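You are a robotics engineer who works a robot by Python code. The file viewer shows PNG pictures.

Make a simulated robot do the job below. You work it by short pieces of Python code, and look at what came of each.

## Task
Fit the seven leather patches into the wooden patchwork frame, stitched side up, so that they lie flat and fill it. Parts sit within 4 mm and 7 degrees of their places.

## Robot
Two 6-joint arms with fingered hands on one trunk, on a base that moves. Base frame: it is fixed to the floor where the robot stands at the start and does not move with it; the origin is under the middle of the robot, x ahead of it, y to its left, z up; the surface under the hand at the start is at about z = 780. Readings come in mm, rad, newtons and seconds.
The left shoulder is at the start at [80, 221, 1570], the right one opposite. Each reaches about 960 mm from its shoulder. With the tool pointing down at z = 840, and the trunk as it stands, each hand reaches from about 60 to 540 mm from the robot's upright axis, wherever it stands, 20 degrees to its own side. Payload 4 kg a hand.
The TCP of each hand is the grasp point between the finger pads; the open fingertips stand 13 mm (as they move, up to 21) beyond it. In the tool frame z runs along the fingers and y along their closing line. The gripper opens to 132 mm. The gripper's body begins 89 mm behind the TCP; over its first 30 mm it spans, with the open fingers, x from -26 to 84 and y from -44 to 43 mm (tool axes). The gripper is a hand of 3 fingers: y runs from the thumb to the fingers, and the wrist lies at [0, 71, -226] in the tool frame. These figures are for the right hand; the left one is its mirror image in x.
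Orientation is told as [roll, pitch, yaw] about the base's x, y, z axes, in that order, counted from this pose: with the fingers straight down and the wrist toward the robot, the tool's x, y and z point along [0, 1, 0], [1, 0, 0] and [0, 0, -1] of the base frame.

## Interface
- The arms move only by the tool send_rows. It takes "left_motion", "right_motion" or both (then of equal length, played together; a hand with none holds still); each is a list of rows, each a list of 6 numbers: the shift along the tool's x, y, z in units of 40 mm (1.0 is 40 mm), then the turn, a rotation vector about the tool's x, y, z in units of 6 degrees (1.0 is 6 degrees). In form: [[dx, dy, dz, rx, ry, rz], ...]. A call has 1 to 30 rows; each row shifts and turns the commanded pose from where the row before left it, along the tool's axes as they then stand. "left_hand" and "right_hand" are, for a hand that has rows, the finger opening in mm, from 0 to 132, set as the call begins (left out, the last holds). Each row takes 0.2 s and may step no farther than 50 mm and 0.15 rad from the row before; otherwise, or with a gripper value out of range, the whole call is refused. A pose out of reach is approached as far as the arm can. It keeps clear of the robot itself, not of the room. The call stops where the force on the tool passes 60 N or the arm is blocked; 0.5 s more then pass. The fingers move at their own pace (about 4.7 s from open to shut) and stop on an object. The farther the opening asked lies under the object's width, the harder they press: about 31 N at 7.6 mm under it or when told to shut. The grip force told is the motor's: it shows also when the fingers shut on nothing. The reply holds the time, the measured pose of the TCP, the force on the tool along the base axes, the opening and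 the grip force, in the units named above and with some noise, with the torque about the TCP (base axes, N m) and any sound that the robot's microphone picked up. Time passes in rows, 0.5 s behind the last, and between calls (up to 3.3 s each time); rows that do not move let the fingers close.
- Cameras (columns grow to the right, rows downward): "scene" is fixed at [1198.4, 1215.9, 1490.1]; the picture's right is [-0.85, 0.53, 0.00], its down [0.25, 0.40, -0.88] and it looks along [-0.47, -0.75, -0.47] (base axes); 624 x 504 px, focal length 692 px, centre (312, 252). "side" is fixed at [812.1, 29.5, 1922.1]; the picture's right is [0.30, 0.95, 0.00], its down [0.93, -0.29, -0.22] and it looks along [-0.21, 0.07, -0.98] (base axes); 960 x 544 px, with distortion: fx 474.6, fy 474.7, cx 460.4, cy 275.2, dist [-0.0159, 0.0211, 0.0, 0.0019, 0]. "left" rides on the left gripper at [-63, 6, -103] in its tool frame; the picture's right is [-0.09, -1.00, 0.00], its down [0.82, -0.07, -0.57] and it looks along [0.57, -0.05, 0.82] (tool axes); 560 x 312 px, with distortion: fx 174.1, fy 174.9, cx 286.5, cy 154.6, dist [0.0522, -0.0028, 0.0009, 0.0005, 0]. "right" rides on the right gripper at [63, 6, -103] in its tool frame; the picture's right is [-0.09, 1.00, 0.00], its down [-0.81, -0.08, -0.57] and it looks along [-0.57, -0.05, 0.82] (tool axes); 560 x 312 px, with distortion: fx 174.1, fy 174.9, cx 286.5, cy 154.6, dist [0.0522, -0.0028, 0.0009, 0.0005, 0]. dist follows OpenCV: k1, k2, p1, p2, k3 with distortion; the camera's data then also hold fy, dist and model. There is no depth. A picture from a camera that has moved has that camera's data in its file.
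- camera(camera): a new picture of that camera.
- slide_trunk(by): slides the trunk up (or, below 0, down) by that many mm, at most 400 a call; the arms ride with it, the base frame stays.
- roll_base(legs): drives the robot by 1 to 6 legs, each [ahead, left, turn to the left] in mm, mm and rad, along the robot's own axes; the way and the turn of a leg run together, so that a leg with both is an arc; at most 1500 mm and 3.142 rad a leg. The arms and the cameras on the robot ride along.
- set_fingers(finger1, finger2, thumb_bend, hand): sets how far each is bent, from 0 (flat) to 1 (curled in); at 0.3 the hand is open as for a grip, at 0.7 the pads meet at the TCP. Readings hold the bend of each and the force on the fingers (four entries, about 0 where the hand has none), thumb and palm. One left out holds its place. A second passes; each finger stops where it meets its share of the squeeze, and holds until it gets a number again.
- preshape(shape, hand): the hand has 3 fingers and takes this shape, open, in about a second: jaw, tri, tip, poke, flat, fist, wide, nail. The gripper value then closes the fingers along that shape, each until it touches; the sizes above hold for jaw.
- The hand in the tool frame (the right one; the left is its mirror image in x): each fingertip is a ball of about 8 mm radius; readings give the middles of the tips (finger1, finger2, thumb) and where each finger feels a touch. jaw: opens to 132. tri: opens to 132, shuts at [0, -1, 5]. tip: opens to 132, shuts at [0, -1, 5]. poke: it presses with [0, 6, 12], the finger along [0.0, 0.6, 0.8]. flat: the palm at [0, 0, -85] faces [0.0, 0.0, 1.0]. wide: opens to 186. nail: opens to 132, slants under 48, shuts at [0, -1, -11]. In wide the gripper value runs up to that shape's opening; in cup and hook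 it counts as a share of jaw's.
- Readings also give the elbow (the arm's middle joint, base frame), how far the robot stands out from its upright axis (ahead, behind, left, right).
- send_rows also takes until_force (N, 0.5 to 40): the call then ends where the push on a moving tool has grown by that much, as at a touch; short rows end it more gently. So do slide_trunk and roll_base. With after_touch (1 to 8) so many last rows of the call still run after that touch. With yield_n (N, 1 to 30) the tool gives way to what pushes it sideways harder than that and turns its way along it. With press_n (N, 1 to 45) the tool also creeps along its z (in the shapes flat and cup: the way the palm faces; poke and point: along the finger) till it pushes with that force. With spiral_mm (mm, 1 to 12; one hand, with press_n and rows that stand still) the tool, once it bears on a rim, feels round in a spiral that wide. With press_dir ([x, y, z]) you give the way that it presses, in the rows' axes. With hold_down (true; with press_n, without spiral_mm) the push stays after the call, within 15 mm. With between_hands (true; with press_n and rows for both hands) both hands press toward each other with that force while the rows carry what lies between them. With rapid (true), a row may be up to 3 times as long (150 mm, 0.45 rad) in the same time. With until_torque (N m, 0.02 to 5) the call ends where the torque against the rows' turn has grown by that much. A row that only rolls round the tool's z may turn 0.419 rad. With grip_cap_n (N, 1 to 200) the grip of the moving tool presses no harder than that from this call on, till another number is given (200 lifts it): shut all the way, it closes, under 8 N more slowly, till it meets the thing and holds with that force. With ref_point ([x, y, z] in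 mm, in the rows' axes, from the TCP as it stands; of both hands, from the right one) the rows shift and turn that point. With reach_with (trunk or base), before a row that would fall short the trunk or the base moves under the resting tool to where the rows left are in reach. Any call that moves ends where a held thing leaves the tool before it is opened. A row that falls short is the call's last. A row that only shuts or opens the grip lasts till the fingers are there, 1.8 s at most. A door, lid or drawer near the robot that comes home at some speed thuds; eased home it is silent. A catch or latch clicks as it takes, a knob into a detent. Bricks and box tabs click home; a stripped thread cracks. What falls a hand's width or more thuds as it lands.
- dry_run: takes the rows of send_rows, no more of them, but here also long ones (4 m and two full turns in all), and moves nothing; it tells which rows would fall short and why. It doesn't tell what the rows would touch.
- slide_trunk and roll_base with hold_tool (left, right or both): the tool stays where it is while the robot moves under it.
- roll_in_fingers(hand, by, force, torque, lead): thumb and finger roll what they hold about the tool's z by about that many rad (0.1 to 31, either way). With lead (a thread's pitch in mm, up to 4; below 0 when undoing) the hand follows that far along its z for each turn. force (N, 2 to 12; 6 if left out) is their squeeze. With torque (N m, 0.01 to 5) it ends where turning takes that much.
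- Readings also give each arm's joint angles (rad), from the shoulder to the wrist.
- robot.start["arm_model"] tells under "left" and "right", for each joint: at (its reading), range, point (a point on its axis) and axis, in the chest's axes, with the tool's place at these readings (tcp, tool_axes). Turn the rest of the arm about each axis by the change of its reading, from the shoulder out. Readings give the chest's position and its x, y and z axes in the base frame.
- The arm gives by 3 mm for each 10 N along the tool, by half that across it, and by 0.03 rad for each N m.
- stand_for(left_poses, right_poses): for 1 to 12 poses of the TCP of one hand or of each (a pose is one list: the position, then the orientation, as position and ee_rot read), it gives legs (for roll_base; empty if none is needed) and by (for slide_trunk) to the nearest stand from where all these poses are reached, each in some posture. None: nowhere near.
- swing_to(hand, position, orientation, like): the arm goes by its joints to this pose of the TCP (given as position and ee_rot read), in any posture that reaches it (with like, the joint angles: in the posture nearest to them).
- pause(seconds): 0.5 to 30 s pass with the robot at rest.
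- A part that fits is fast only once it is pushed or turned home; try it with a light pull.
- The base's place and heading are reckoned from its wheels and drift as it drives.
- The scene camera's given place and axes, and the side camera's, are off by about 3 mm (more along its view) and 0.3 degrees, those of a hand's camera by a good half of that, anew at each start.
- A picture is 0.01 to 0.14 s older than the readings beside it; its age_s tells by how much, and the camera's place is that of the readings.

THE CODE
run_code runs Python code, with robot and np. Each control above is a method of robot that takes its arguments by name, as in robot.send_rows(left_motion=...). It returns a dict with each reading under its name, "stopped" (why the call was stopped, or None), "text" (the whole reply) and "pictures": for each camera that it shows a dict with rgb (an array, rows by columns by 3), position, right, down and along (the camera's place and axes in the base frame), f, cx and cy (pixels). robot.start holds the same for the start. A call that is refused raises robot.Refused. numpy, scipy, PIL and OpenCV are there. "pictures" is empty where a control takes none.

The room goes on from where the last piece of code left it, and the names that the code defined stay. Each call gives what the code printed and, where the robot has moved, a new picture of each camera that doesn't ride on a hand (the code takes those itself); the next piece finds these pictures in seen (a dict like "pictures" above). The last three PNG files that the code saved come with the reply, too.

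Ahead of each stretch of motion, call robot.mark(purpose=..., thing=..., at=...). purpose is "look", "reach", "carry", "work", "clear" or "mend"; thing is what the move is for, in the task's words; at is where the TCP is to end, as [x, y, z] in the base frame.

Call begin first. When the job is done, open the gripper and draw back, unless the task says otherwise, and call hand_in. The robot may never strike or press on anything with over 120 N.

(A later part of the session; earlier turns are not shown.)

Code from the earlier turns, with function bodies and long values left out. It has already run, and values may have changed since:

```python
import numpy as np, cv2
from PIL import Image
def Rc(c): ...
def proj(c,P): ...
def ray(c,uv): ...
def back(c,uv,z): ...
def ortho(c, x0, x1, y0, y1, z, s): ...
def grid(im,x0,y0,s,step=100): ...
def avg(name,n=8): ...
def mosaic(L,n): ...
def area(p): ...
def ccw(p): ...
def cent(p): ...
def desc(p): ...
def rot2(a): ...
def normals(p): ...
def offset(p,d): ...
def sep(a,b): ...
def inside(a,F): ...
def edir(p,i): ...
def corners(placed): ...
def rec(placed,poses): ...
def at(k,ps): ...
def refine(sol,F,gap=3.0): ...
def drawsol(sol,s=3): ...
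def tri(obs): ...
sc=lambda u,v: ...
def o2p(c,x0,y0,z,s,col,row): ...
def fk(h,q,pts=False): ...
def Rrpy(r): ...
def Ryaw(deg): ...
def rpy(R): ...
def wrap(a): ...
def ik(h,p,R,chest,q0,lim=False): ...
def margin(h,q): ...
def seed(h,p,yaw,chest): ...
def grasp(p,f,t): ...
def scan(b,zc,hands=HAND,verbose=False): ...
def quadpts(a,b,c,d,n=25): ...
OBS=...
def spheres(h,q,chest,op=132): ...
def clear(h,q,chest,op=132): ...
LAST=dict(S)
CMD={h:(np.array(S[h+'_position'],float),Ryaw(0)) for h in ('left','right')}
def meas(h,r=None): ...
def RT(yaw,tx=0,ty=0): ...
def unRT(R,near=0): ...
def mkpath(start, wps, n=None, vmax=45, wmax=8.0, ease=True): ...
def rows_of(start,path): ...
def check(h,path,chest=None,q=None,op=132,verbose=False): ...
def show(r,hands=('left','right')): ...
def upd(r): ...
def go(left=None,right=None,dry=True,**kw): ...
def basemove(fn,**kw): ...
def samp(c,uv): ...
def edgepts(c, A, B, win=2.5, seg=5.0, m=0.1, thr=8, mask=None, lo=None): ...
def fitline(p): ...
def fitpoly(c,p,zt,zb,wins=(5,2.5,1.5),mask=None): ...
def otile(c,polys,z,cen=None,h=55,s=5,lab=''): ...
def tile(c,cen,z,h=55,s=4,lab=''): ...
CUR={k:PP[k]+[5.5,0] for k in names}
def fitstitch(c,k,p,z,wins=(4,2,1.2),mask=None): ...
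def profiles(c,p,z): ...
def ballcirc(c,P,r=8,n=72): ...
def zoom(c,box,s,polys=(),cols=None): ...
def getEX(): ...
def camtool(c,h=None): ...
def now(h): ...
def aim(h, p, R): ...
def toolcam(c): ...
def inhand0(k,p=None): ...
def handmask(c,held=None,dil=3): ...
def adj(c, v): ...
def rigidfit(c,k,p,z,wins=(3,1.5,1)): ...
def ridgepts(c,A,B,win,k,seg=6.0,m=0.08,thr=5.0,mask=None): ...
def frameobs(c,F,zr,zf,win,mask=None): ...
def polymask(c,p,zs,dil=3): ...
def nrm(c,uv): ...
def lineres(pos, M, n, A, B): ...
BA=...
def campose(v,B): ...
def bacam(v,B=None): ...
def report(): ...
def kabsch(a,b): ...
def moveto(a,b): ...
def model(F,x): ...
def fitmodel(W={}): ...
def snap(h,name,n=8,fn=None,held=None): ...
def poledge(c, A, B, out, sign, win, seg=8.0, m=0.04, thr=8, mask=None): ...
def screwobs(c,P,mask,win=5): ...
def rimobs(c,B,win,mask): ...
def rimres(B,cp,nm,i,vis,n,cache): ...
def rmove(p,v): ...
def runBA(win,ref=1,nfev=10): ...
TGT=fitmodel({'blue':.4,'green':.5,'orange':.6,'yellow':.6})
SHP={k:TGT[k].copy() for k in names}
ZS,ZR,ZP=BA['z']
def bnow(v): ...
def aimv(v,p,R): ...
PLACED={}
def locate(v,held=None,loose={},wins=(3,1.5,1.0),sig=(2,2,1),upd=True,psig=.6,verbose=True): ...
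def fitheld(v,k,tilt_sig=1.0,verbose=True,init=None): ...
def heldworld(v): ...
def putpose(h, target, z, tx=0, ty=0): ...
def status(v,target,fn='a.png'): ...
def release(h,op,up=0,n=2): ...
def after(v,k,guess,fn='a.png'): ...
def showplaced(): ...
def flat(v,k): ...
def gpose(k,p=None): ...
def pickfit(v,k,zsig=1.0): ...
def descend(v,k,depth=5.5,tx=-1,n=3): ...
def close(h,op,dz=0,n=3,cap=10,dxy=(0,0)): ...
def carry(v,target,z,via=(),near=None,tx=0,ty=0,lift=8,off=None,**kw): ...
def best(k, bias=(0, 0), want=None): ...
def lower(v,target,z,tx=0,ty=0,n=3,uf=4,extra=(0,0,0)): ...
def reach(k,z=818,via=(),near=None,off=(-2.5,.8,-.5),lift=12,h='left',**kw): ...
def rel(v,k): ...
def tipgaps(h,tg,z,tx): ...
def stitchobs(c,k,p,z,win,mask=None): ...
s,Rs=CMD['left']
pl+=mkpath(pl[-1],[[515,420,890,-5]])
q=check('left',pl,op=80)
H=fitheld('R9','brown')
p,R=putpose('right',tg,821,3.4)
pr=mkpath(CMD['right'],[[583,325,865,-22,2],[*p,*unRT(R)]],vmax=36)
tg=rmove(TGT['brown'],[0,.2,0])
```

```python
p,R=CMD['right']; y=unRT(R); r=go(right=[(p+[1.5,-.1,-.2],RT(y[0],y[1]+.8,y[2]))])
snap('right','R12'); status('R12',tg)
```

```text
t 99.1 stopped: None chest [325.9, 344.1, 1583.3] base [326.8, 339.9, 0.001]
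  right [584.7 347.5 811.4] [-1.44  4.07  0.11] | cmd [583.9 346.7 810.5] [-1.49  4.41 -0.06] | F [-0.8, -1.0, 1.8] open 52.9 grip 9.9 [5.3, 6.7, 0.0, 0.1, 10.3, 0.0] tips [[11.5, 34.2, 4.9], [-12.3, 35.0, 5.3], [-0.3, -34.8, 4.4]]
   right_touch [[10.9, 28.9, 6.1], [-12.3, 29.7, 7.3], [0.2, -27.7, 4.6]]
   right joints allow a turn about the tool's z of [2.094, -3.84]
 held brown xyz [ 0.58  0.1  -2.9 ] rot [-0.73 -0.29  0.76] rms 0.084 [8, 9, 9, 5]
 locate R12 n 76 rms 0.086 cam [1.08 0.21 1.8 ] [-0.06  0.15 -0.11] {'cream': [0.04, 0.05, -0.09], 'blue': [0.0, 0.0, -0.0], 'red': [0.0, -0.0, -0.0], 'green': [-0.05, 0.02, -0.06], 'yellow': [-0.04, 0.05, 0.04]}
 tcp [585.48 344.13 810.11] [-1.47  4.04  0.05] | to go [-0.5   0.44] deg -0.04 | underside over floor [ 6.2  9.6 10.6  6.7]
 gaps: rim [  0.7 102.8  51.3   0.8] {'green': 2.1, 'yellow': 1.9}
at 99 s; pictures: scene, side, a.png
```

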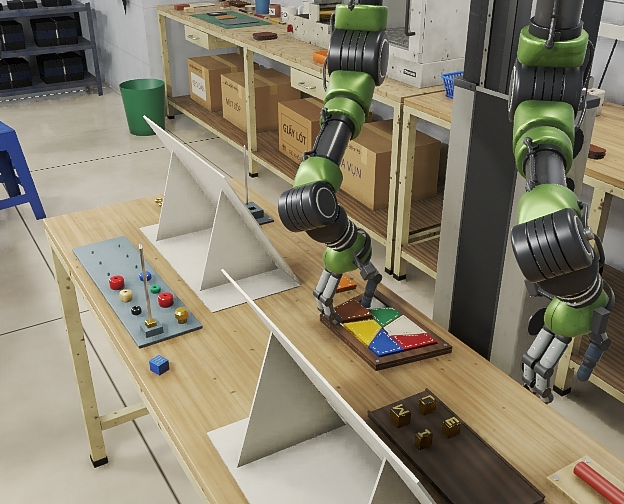

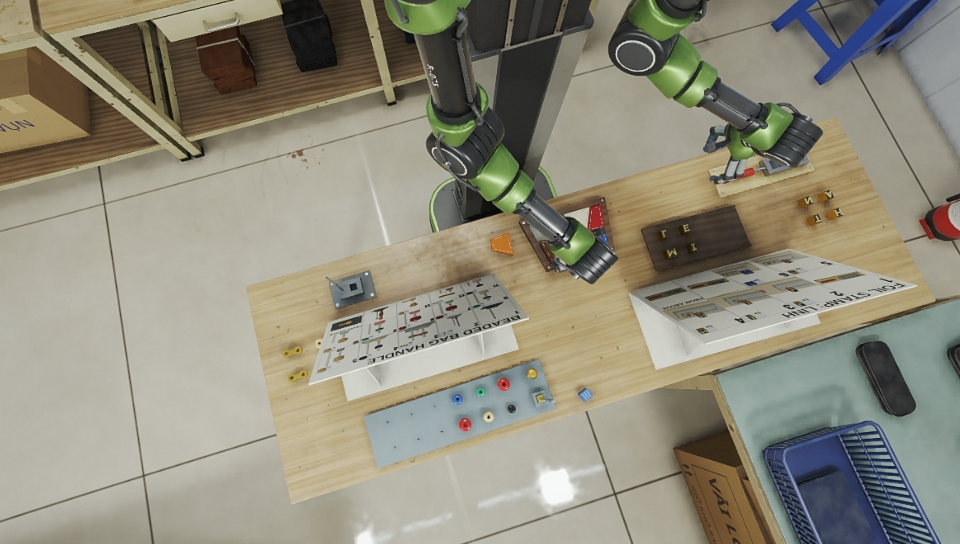

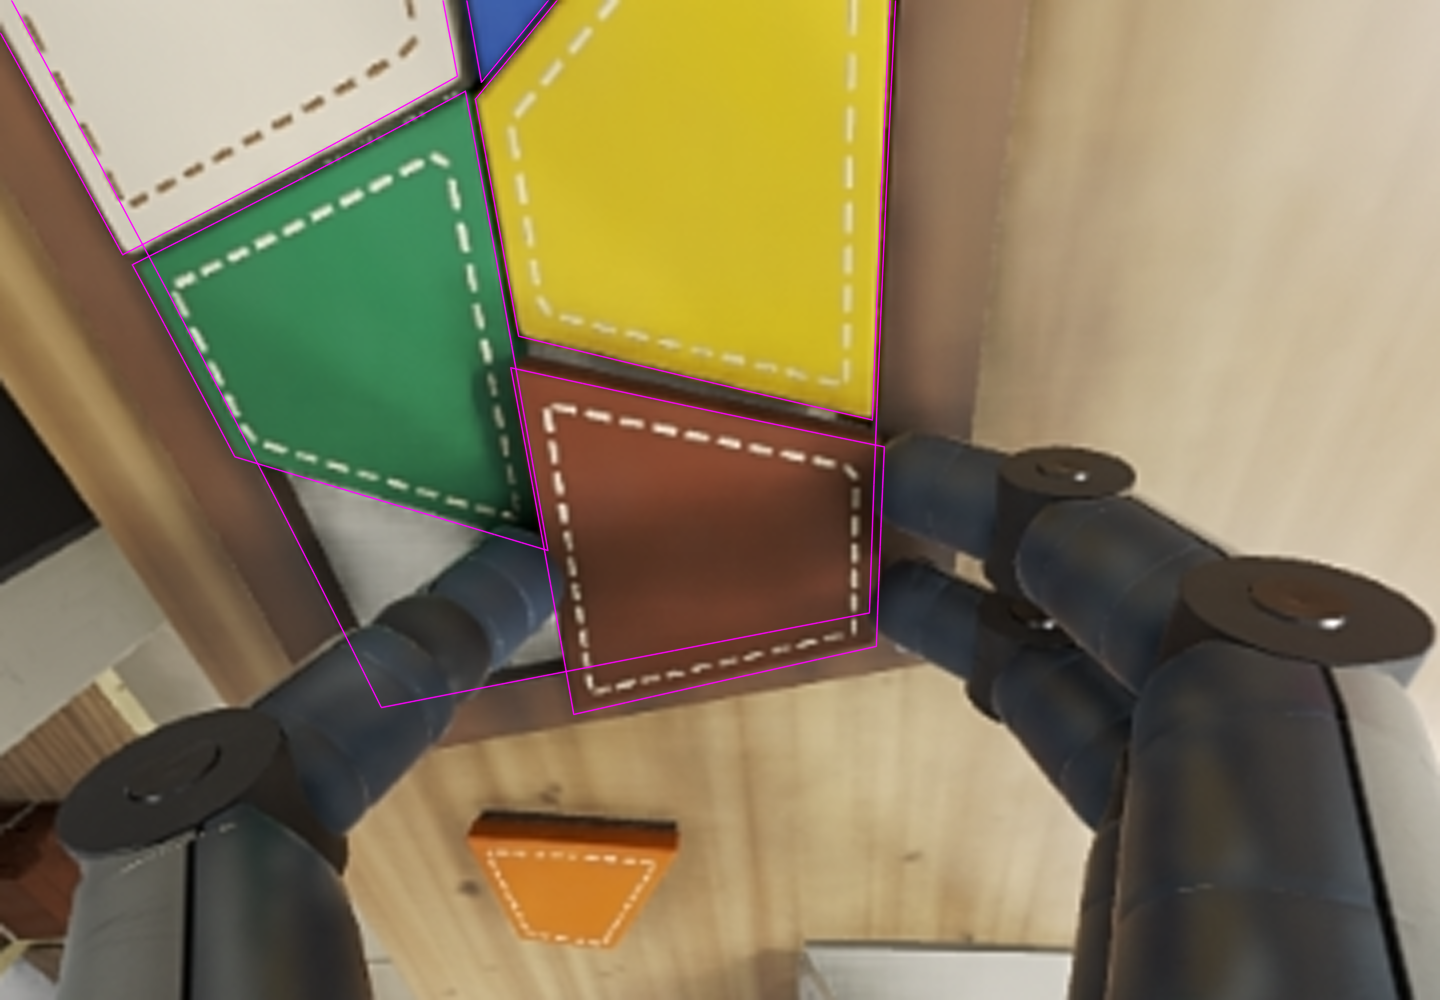

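```python
robot.mark(purpose='clear',thing='brown leather patch',at=[585,344,811])
p,R=CMD['right']; r=go(right=[(p+[0,.5,.4],R)]*2,right_hand=62)
snap('right','R13'); after('R13','brown',tg)
```

```text
t 100.7 stopped: None chest [325.6, 344.3, 1583.3] base [326.8, 339.9, 0.001]
  right [585.9 346.3 810.6] [-1.44  3.95  0.11] | cmd [583.9 347.2 810.9] [-1.49  4.41 -0.06] | F [-0.3, -0.6, 2.4] open 61.6 grip 0.1 [1.7, 1.2, 0.1, 0.1, 0.1, 0.0] tips [[12.2, 39.8, 5.1], [-12.2, 38.6, 4.9], [-0.3, -38.5, 3.8]]
   right_touch [[11.0, 40.6, 14.4], [-12.1, 40.2, 13.4], None]
   right joints allow a turn about the tool's z of [2.094, -3.84]
 locate R13 n 101 rms 0.077 cam [1.83 0.52 1.48] [-0.11  0.03 -0.07] {'cream': [-0.08, -0.12, 0.06], 'blue': [0.0, 0.0, -0.0], 'red': [0.0, 0.0, -0.0], 'green': [0.02, -0.08, 0.05], 'yellow': [-0.04, -0.12, 0.01], 'brown': [-0.27, -0.46, -0.38]}
   cream off [-0.41  0.43] deg -0.32 rim [0.6] {'blue': 2.8, 'red': 1.7, 'green': 1.4, 'yellow': 2.9}
   blue off [0.96 0.12] deg 0.04 rim [0.2, 0.8] {'cream': 2.8, 'red': 0.7, 'green': 2.3, 'yellow': 0.7}
   red off [ 1.65 -0.23] deg -0.32 rim [0.9, 2.8] {'cream': 1.7, 'blue': 0.7}
   green off [-0.04  0.64] deg -0.47 rim [1.0] {'cream': 1.4, 'blue': 2.3, 'yellow': 1.1, 'brown': 1.5}
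   yellow off [-0.22  0.28] deg -0.02 rim [1.3] {'cream': 2.9, 'blue': 0.7, 'green': 1.1, 'brown': 1.8}
   brown off [-0.27 -0.26] deg -0.38 rim [1.3, 0.8] {'green': 1.5, 'yellow': 1.8}
   flat? brown dz 0.02 tilt [-0.3 -0.3] corners [ 0.1 -0.3  0.   0.3] [8, 9, 9, 5]
at 101 s; pictures: scene, side, a.png
```

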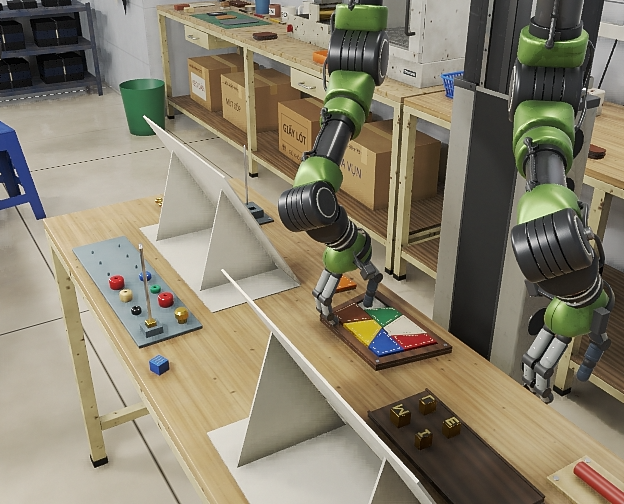

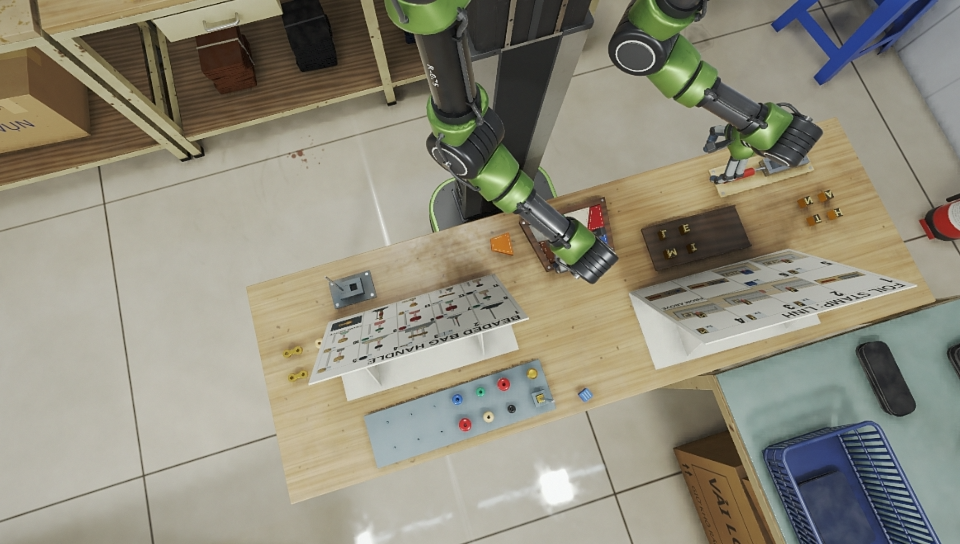

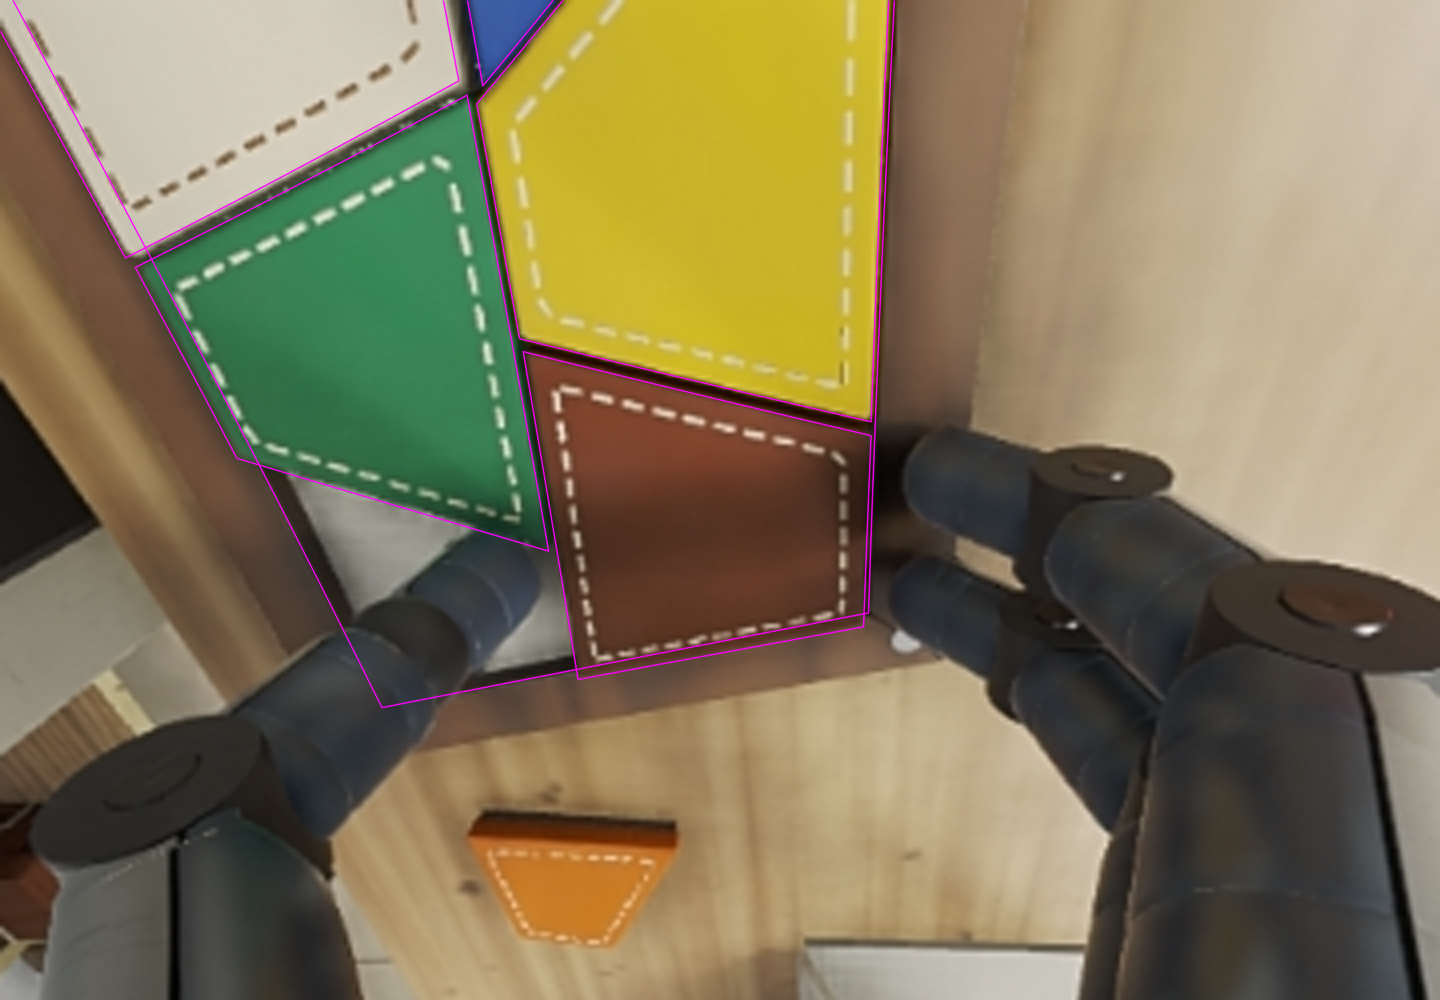

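```python
CMD['right']=bnow('R13')
pl=reach('orange',via=[[562,295,828,38,2]],off=(0,0,-.5),h='right')
g=gpose('orange'); gt=gpose('orange',TGT['orange'])
t=robot.dry_run(right_motion=rows_of(CMD['right'],pl+[(np.r_[g[0],796],RT(g[1]))]+[(np.r_[g[0]*(1-f)+gt[0]*f,820],RT(g[1]*(1-f)+gt[1]*f,3.5*f)) for f in np.linspace(0,1,8)]+[(np.r_[gt[0],808],RT(gt[1],3.5))]))['text']; print(t)
if 'fall short' not in t:
    r=go(right=pl)
    snap('right','R14',fn='a.png')
    c=bacam('R14'); p=rigidfit(c,'orange',CUR['orange'],ZS); print(desc(fitstitch(c,'orange',p,ZS+1,wins=(1.5,1)))); print(desc(SHP['orange']))
    if r['stopped'] is None:
        r=descend('R14','orange',5.3)
        snap('right','R15',fn='b.png'); rel('R15','orange')
```

```text
right n 13 margin (0.07, 5, 5) clear (64, 'sign1', 11) err 0.1 dq 0.12 q [-0.92 -0.31  0.    1.47 -0.33 -1.78 -0.49]
right n 1 margin (0.29, 5, 0) clear (57, 'sign1', 0) err 0.0 dq 0.10 q [-0.92 -0.28  0.    1.37 -0.33 -1.72 -0.46]
every row is in reach
every row is in reach
right fingertips at the last pose, as now bent (base frame): [[489.0, 320.0, 800.0], [491.0, 344.0, 800.0], [568.0, 331.0, 806.0]]
t 104.6 stopped: None chest [325.4, 343.7, 1583.3] base [326.8, 339.9, 0.001]
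  right [525.6 227.  817.1] [82.05  0.06  0.23] | cmd [527.  226.2 817.5] [82.27 -0.    0.  ] | F [0.4, 0.1, 0.8] open 62.0 grip 0.1 [0.1, 0.1, 0.0, 0.1, 0.0, 0.0] tips [[11.2, 39.5, 5.0], [-12.2, 38.6, 4.9], [-0.1, -40.7, 3.9]]
   right joints allow a turn about the tool's z of [3.665, -2.094]
<107.9> 54.5 <67.7> 58.9 <79.7> 48.9 <104.7> 29.6  area 2186 dirs [ 59.8 172.  -87.7 -12.3]
<108.1> 54.5 <67.4> 59.0 <79.6> 48.8 <104.9> 29.3  area 2175 dirs [156.6 -90.8   9.7  84.8]
 pickfit orange [524.8 226.5] 82.1 z 792.22 rms 0.078 [6, 7, 6, 3] tcp [526.4 225.5 816.8]
t 105.5 stopped: None chest [325.4, 343.8, 1583.3] base [326.8, 339.9, 0.001]
  right [524.7 227.7 798.8] [81.82 -0.97 -0.06] | cmd [525.4 227.2 798.2] [82.32 -1.12 -0.31] | F [0.0, 0.0, 0.3] open 62.0 grip 0.2 [0.1, 0.0, 0.0, 0.0, 0.0, 0.1] tips [[11.2, 39.5, 5.0], [-12.2, 38.6, 4.9], [-0.1, -40.7, 3.9]]
   right joints allow a turn about the tool's z of [3.665, -2.094]
 pickfit orange [523.6 227.3] 82.4 z 792.9 rms 0.114 [6, 7, 6, 3] tcp [524.6 227.6 798. ]
patch grasp point in tool [ 0.98 -0.59  5.11]
at 106 s; pictures: scene, side, a.png, b.png
```

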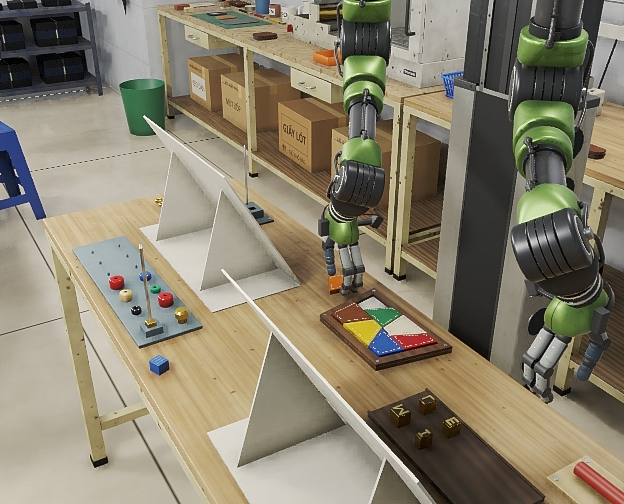

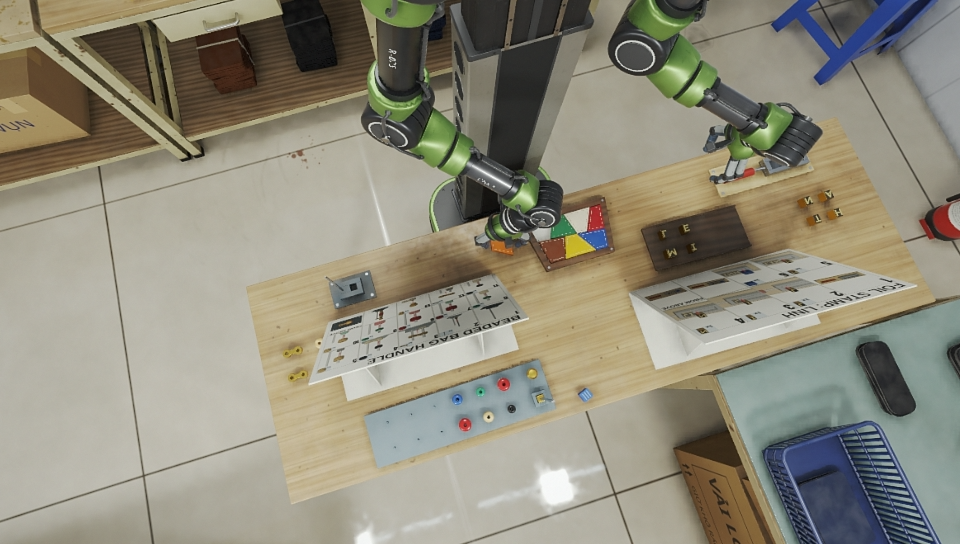

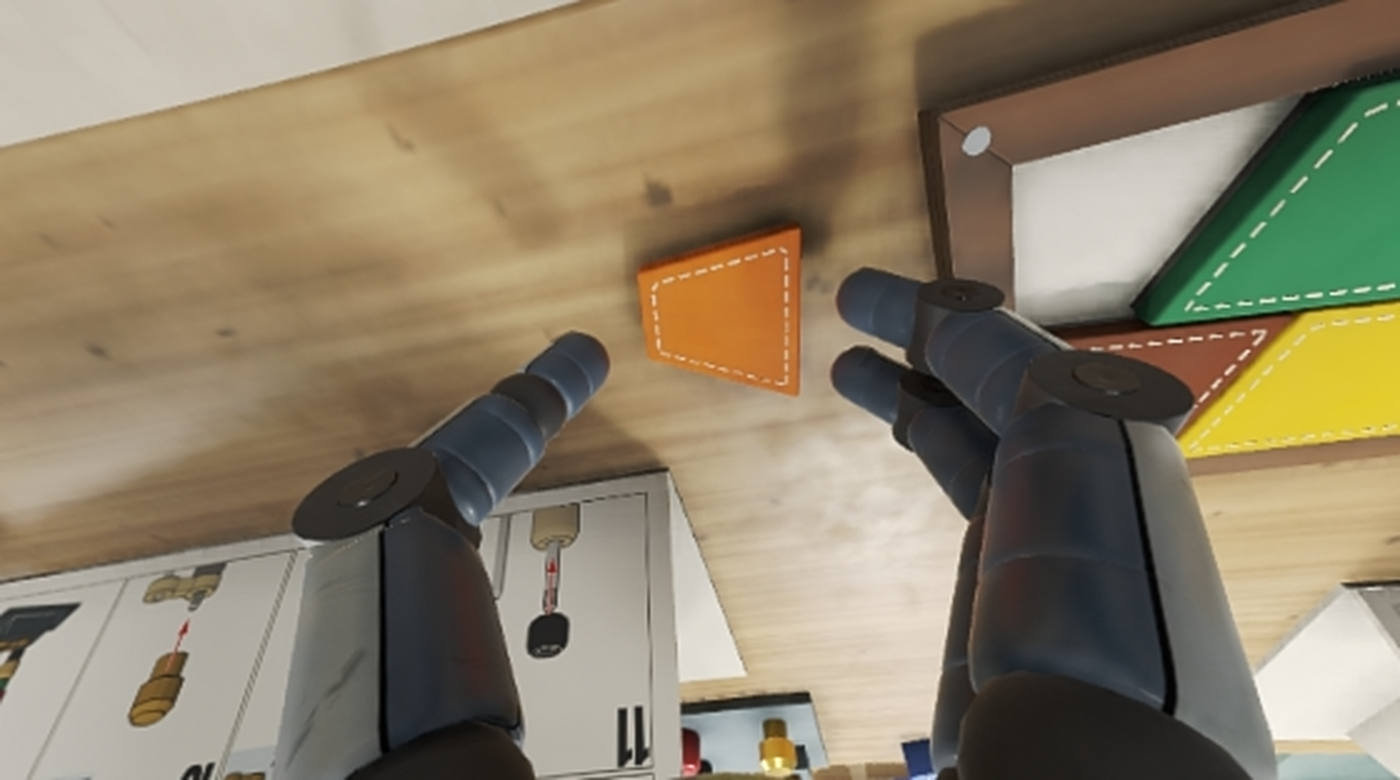

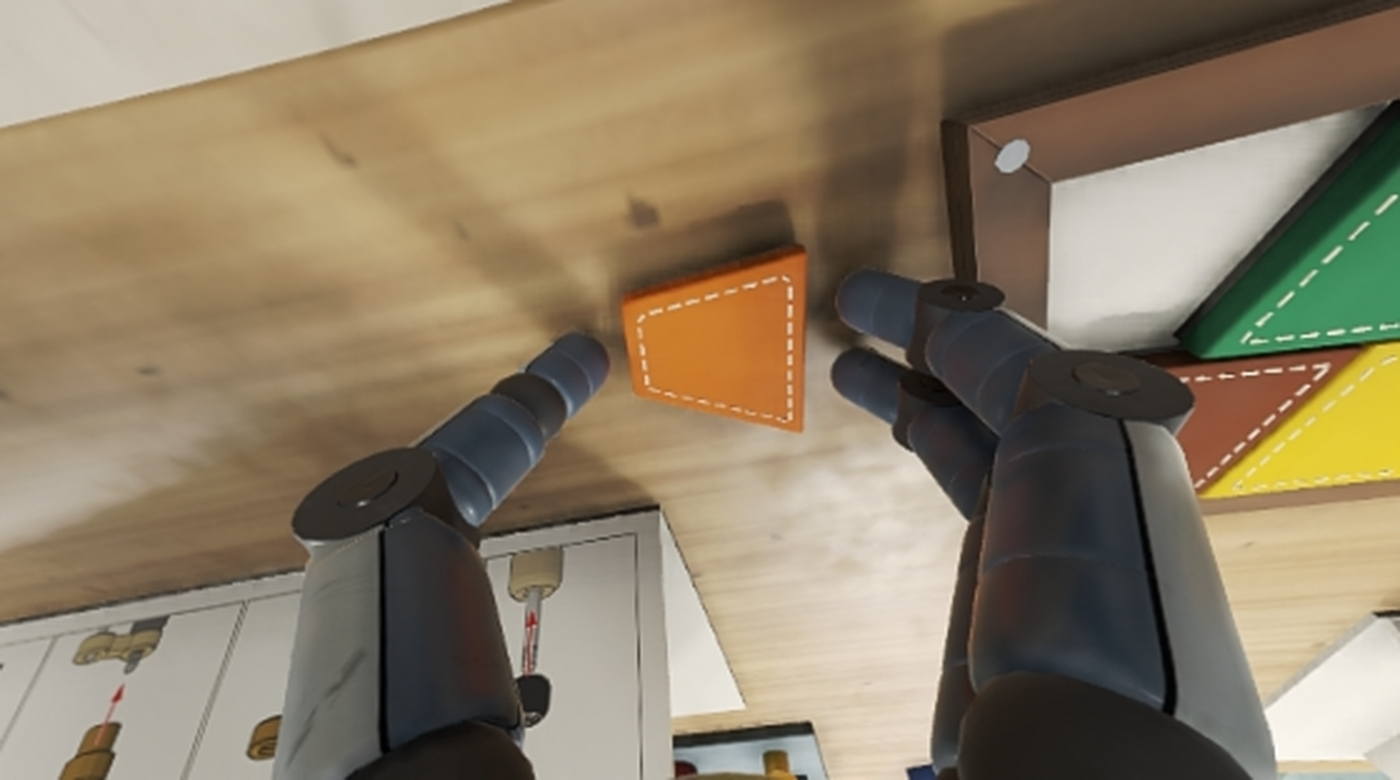

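```python
r=close('right',37,-.5)
snap('right','R16'); H=fitheld('R16','orange',init=np.array([0,-1.5,-4.7,0,0,0.]))
tg=best('orange')+[-.2,0]
tipgaps('right',tg,810,3.6)
pl=carry('R16',tg,820,via=[[526,250,818,112,0]],near=180,off=[1.5,0,.8],tx=3.6,wmax=8.4,lift=9)
ff=LAST['right_finger forces']; tz=[t[2] for t in LAST['right_touch'] if t]
if min(ff[0],ff[1],ff[4])>2.5 and np.mean(tz)<7.3:
    r=go(right=pl)
    snap('right','R17'); status('R17',tg)
```

```text
t 106.7 stopped: None chest [325.4, 343.7, 1583.3] base [326.8, 339.9, 0.001]
  right [524.7 227.7 798.9] [81.82 -0.97 -0.06] | cmd [525.4 227.2 797.7] [82.32 -1.12 -0.31] | F [-1.0, -0.1, 0.0] open 46.0 grip 9.8 [4.3, 4.2, 0.0, 0.1, 8.7, 0.0] tips [[11.7, 30.4, 6.0], [-12.2, 31.3, 5.0], [-0.8, -30.1, 3.3]]
   left_mean force [0.23, 0.09, 0.33]
   right_mean force [0.34, -0.34, 0.14]
   right_touch [[11.1, 24.4, 7.1], [-11.9, 25.2, 7.4], [0.1, -25.3, 6.2]]
   right joints allow a turn about the tool's z of [3.665, -2.094]
 held orange xyz [ 0.73 -1.6  -5.13] rot [-0.13  1.55  0.19] rms 0.099 [8, 8, 7, 4]
 best orange [-0.02  0.37] -0.2 [0.9 0.7 1.3 1.1 1.5 1.7 1.7 1.5 1.2 1.1 1.1]
 tip [498.4 320.8 802.1] rim -4.7 {}
 tip [498.  344.7 803. ] rim -5.5 {}
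 tip [558.9 332.1 808.6] rim 17.2 {'green': 10.9, 'brown': -3.9}
right n 15 margin (0.28, 5, 0) clear (54, 'sign1', 3) err 0.1 dq 0.08 q [-1.37 -0.31  0.    1.47 -0.83 -1.15 -1.39]
t 110.2 stopped: None chest [325.4, 343.8, 1583.3] base [326.8, 339.9, 0.001]
  right [530.6 332.8 821.8] [178.76   3.27   0.  ] | cmd [530.1 331.9 820.8] [178.86   3.6   -0.  ] | F [-0.4, -0.6, 0.2] open 46.0 grip 9.9 [4.3, 4.3, 0.1, 0.0, 8.5, 0.1] tips [[11.7, 30.4, 6.0], [-12.2, 31.3, 5.0], [-0.8, -30.1, 3.3]]
   right_touch [[11.5, 25.1, 7.0], [-11.7, 24.7, 7.6], [0.2, -24.6, 6.4]]
   right joints allow a turn about the tool's z of [4.887, -0.873]
 held orange xyz [ 0.77 -1.46 -5.12] rot [-0.42  1.75  0.04] rms 0.109 [8, 8, 7, 4]
 locate R17 n 150 rms 0.116 cam [-0.57 -0.73  0.51] [-0.08  0.04 -0.12] {'cream': [0.03, -0.2, 0.19], 'blue': [-0.01, 0.04, -0.24], 'red': [-0.08, -0.01, -0.44], 'green': [0.07, 0.01, -0.06], 'yellow': [0.03, 0.06, -0.09], 'brown': [0.05, 0.16, 0.15]}
 tcp [532.09 332.66 819.59] [178.85   3.38  -0.05] | to go [-3.39 -0.65] deg 0.15 | underside over floor [18.  13.6 13.2 17.5]
 gaps: rim [ 56.3 126.7   4.2   1.5] {'green': -0.3, 'brown': -1.8}
at 110 s; pictures: scene, side, a.png
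```

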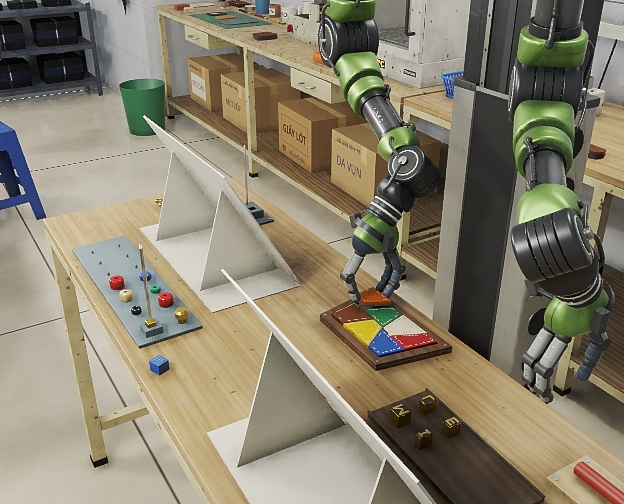

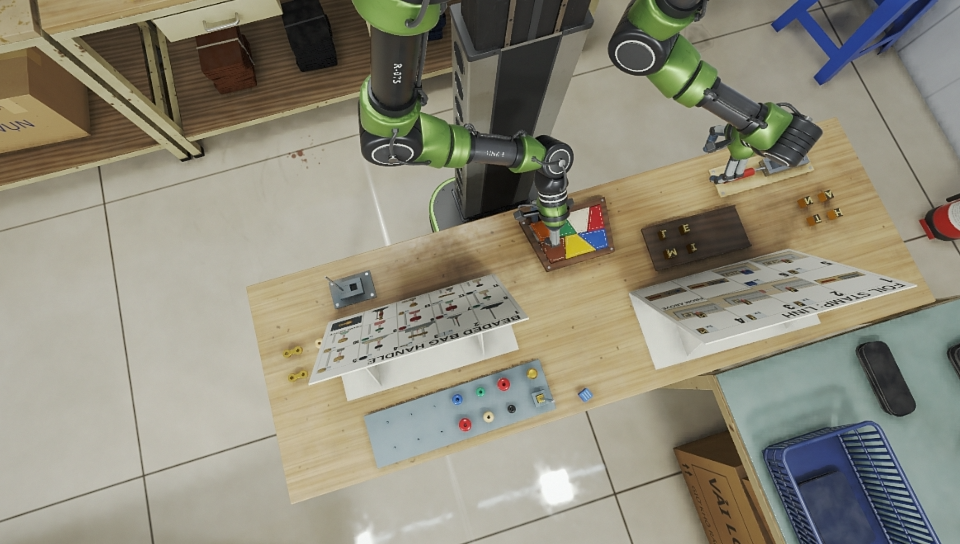

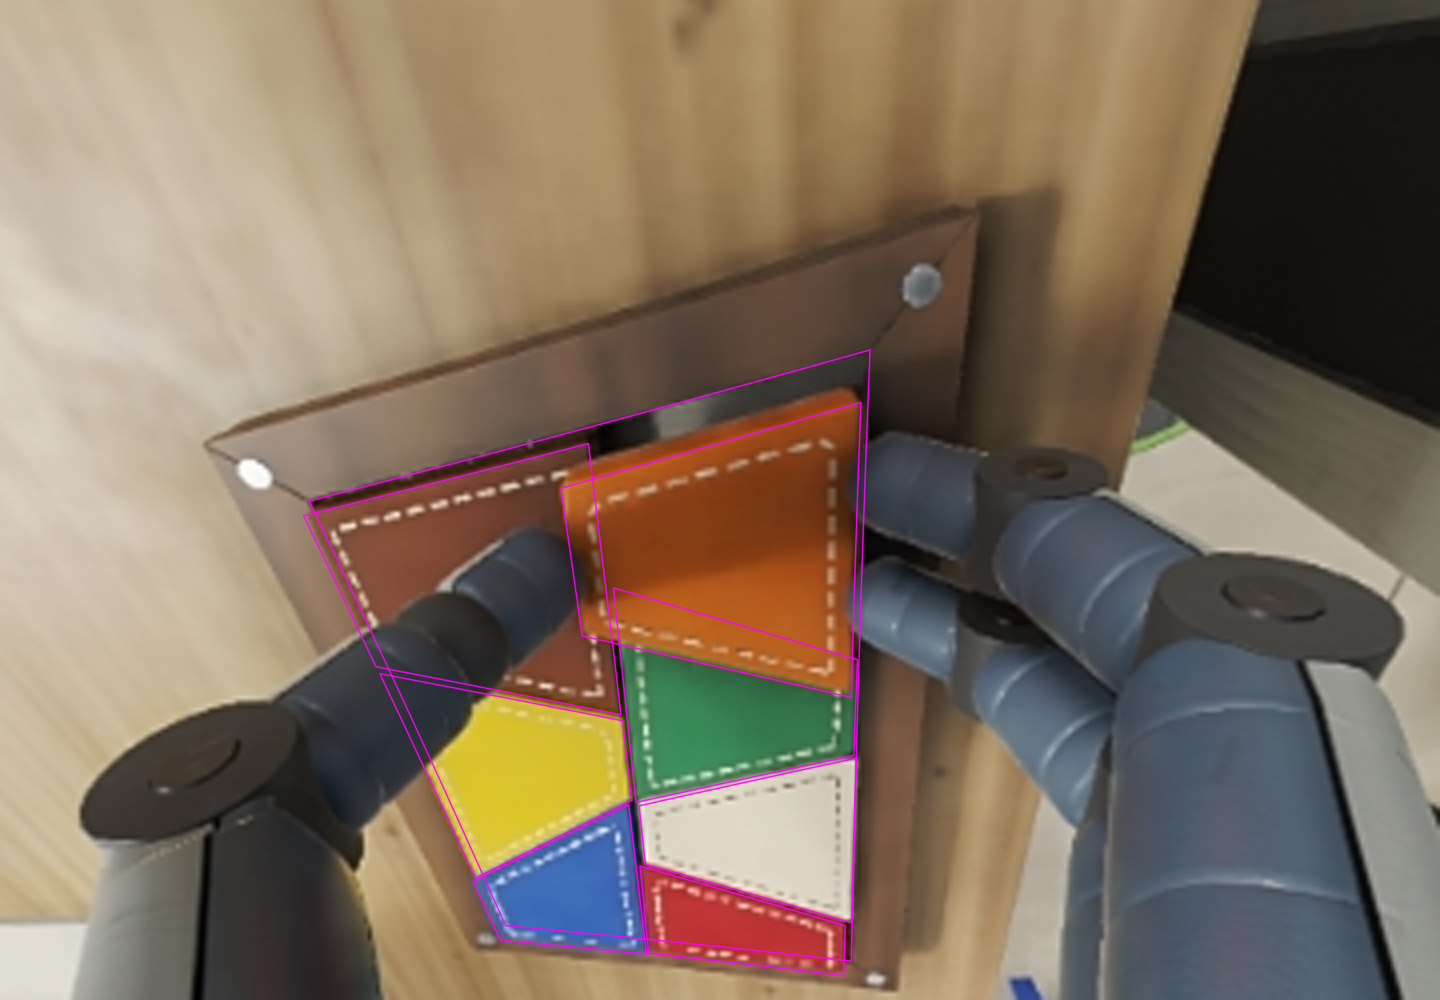

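```python
tg=best('orange')+[-.1,0]
r=lower('R17',tg,810.2,tx=3.3,n=4)
snap('right','R18'); status('R18',tg)
```

```text
best orange [0.01 0.37] -0.2 [1.  0.8 1.3 1.1 1.5 1.8 1.8 1.5 1.2 1.2 1.2]
 step [-3.25 -0.64 -9.39]
t 111.4 stopped: None chest [326.3, 343.8, 1581.3] base [326.8, 339.9, 0.001]
  right [528.1 332.9 811.1] [178.65   3.32  -0.06] | cmd [526.9 331.3 811.4] [179.01   3.52   0.05] | F [0.9, -0.2, 0.2] open 46.0 grip 9.5 [4.4, 4.4, 0.1, 0.0, 9.8, 0.1] tips [[11.7, 30.4, 6.0], [-12.2, 31.3, 5.0], [-0.8, -30.1, 3.3]]
   right_touch [[11.3, 25.1, 6.4], [-12.3, 24.6, 7.2], [-0.6, -25.8, 7.0]]
   right joints allow a turn about the tool's z of [4.887, -0.873]
 held orange xyz [ 0.78 -1.44 -5.12] rot [-0.2   1.72  0.04] rms 0.104 [8, 8, 7, 4]
 locate R18 n 149 rms 0.115 cam [-1.86 -0.88  1.24] [-0.03 -0.01 -0.26] {'cream': [-0.21, -0.29, -0.11], 'blue': [-0.12, -0.12, 0.23], 'red': [-0.11, -0.18, 0.03], 'green': [0.02, -0.09, -0.18], 'yellow': [0.04, 0.24, 0.2], 'brown': [0.1, -0.04, -0.05]}
 tcp [528.84 332.22 809.94] [178.81   3.47  -0.18] | to go [ 0.   -0.19] deg 0.2 | underside over floor [8.3 3.9 3.5 7.9]
 gaps: rim [ 59.6 127.7   1.    1.6] {'green': 1.3, 'brown': 1.5}
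at 111 s; pictures: scene, side, a.png
```

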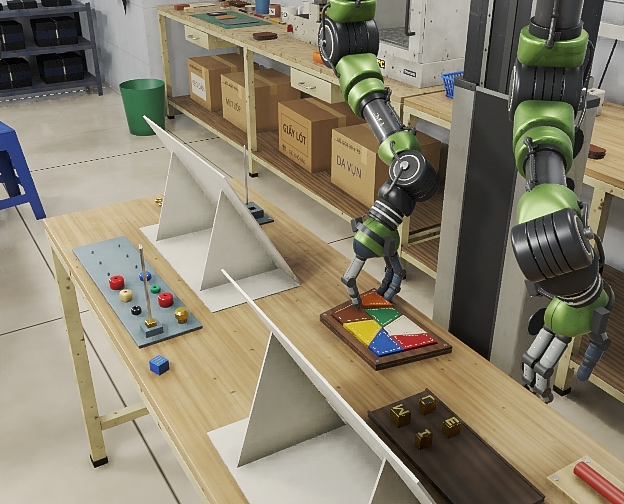

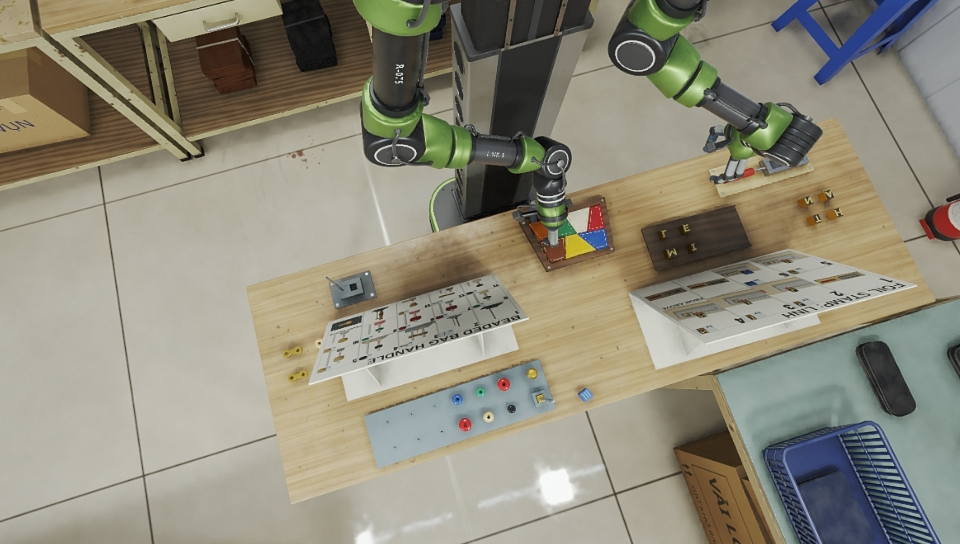

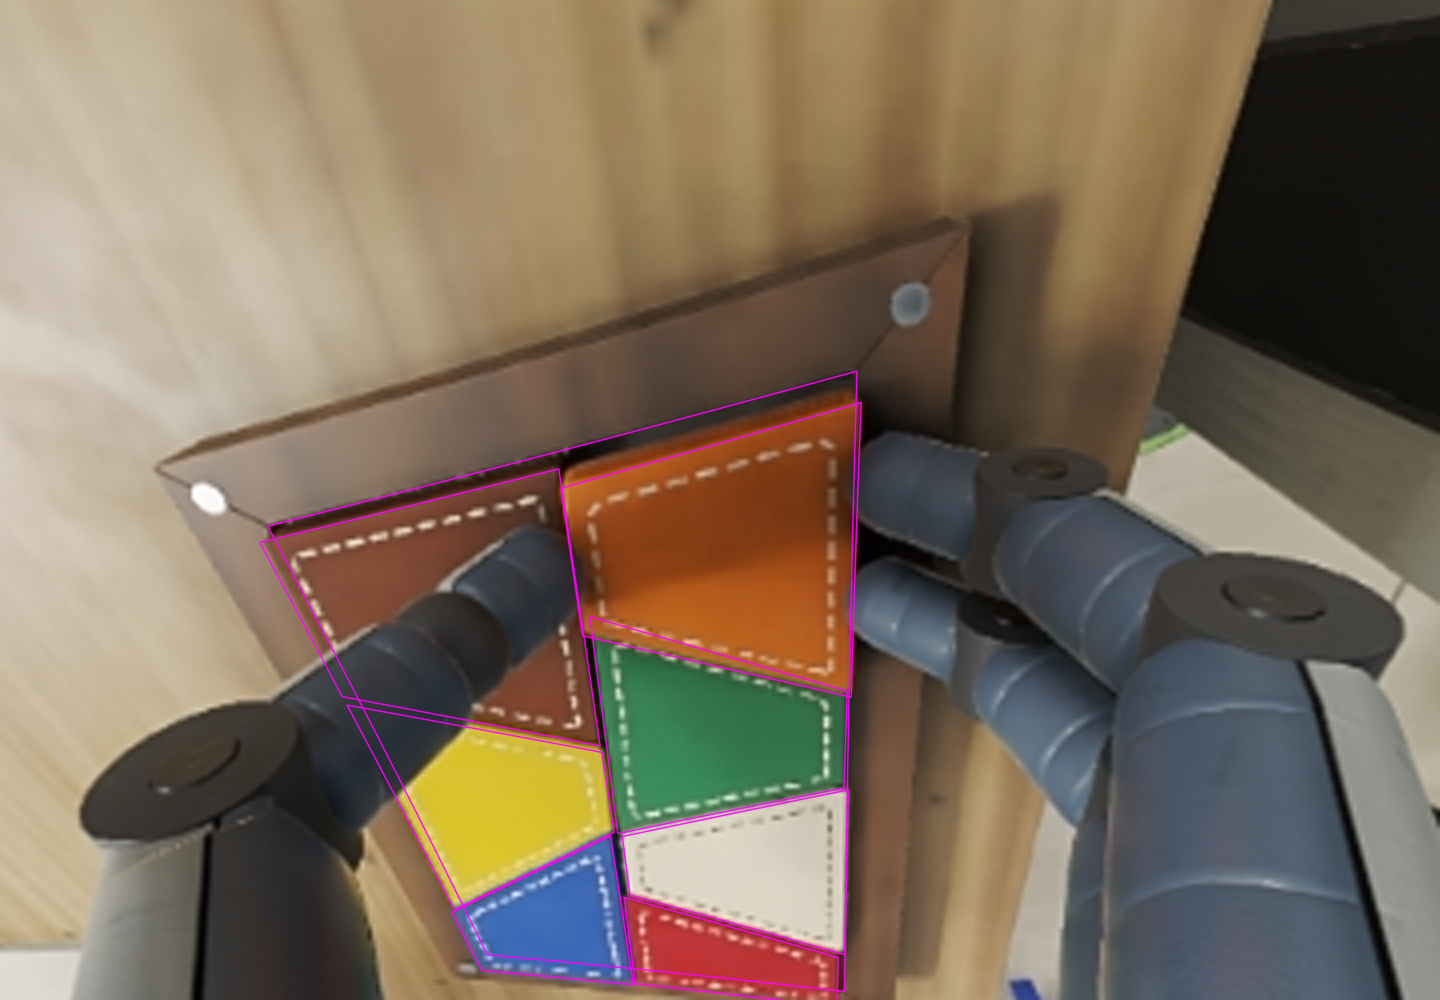

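```python
robot.mark(purpose='clear',thing='orange leather patch',at=[529,332,811])
r=release('right',56)
snap('right','R19'); after('R19','orange',tg)
```

```text
t 112.6 stopped: None chest [326.4, 343.8, 1581.3] base [326.8, 339.9, 0.001]
  right [528.4 333.1 810.7] [178.65   3.32  -0.06] | cmd [526.9 331.3 811.4] [179.01   3.52   0.05] | F [-0.7, -0.2, 0.4] open 55.2 grip 0.1 [0.1, 0.2, 0.0, 0.1, 0.0, 0.0] tips [[11.8, 34.6, 4.2], [-11.8, 34.8, 5.0], [-0.8, -36.0, 4.5]]
   left_mean force [-0.26, -0.12, 0.1]
   right_mean force [-0.09, -0.17, 0.62]
   right joints allow a turn about the tool's z of [4.887, -0.873]
 locate R19 n 184 rms 0.125 cam [-1.99 -0.97  1.22] [-0.06  0.02 -0.23] {'cream': [0.25, 0.02, -0.07], 'blue': [-0.01, 0.03, -0.06], 'red': [-0.16, 0.22, 0.13], 'green': [-0.07, -0.03, 0.14], 'yellow': [-0.01, -0.29, -0.34], 'brown': [-0.02, -0.03, 0.05], 'orange': [0.42, -0.1, 0.16]}
   cream off [-0.35 -0.04] deg -0.31 rim [0.6] {'blue': 2.6, 'red': 1.8, 'green': 1.0, 'yellow': 2.4}
   blue off [0.82 0.07] deg -0.03 rim [0.3, 0.9] {'cream': 2.6, 'red': 0.8, 'green': 2.0, 'yellow': 0.7}
   red off [ 1.3 -0.2] deg -0.59 rim [0.7, 2.4] {'cream': 1.8, 'blue': 0.8}
   green off [-0.02  0.53] deg -0.57 rim [1.0] {'cream': 1.0, 'blue': 2.0, 'yellow': 1.1, 'brown': 1.5, 'orange': 1.2}
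   yellow off [-0.16  0.29] deg -0.24 rim [1.1] {'cream': 2.4, 'blue': 0.7, 'green': 1.1, 'brown': 1.8}
   brown off [-0.15 -0.17] deg -0.23 rim [1.2, 0.9] {'green': 1.5, 'yellow': 1.8, 'orange': 0.9}
   orange off [0.34 0.28] deg -0.04 rim [1.5, 1.3] {'green': 1.2, 'brown': 0.9}
   flat? orange dz 0.24 tilt [ 0.  -0.3] corners [0.4 0.1 0.1 0.4] [8, 8, 7, 4]
at 113 s; pictures: scene, side, a.png
```

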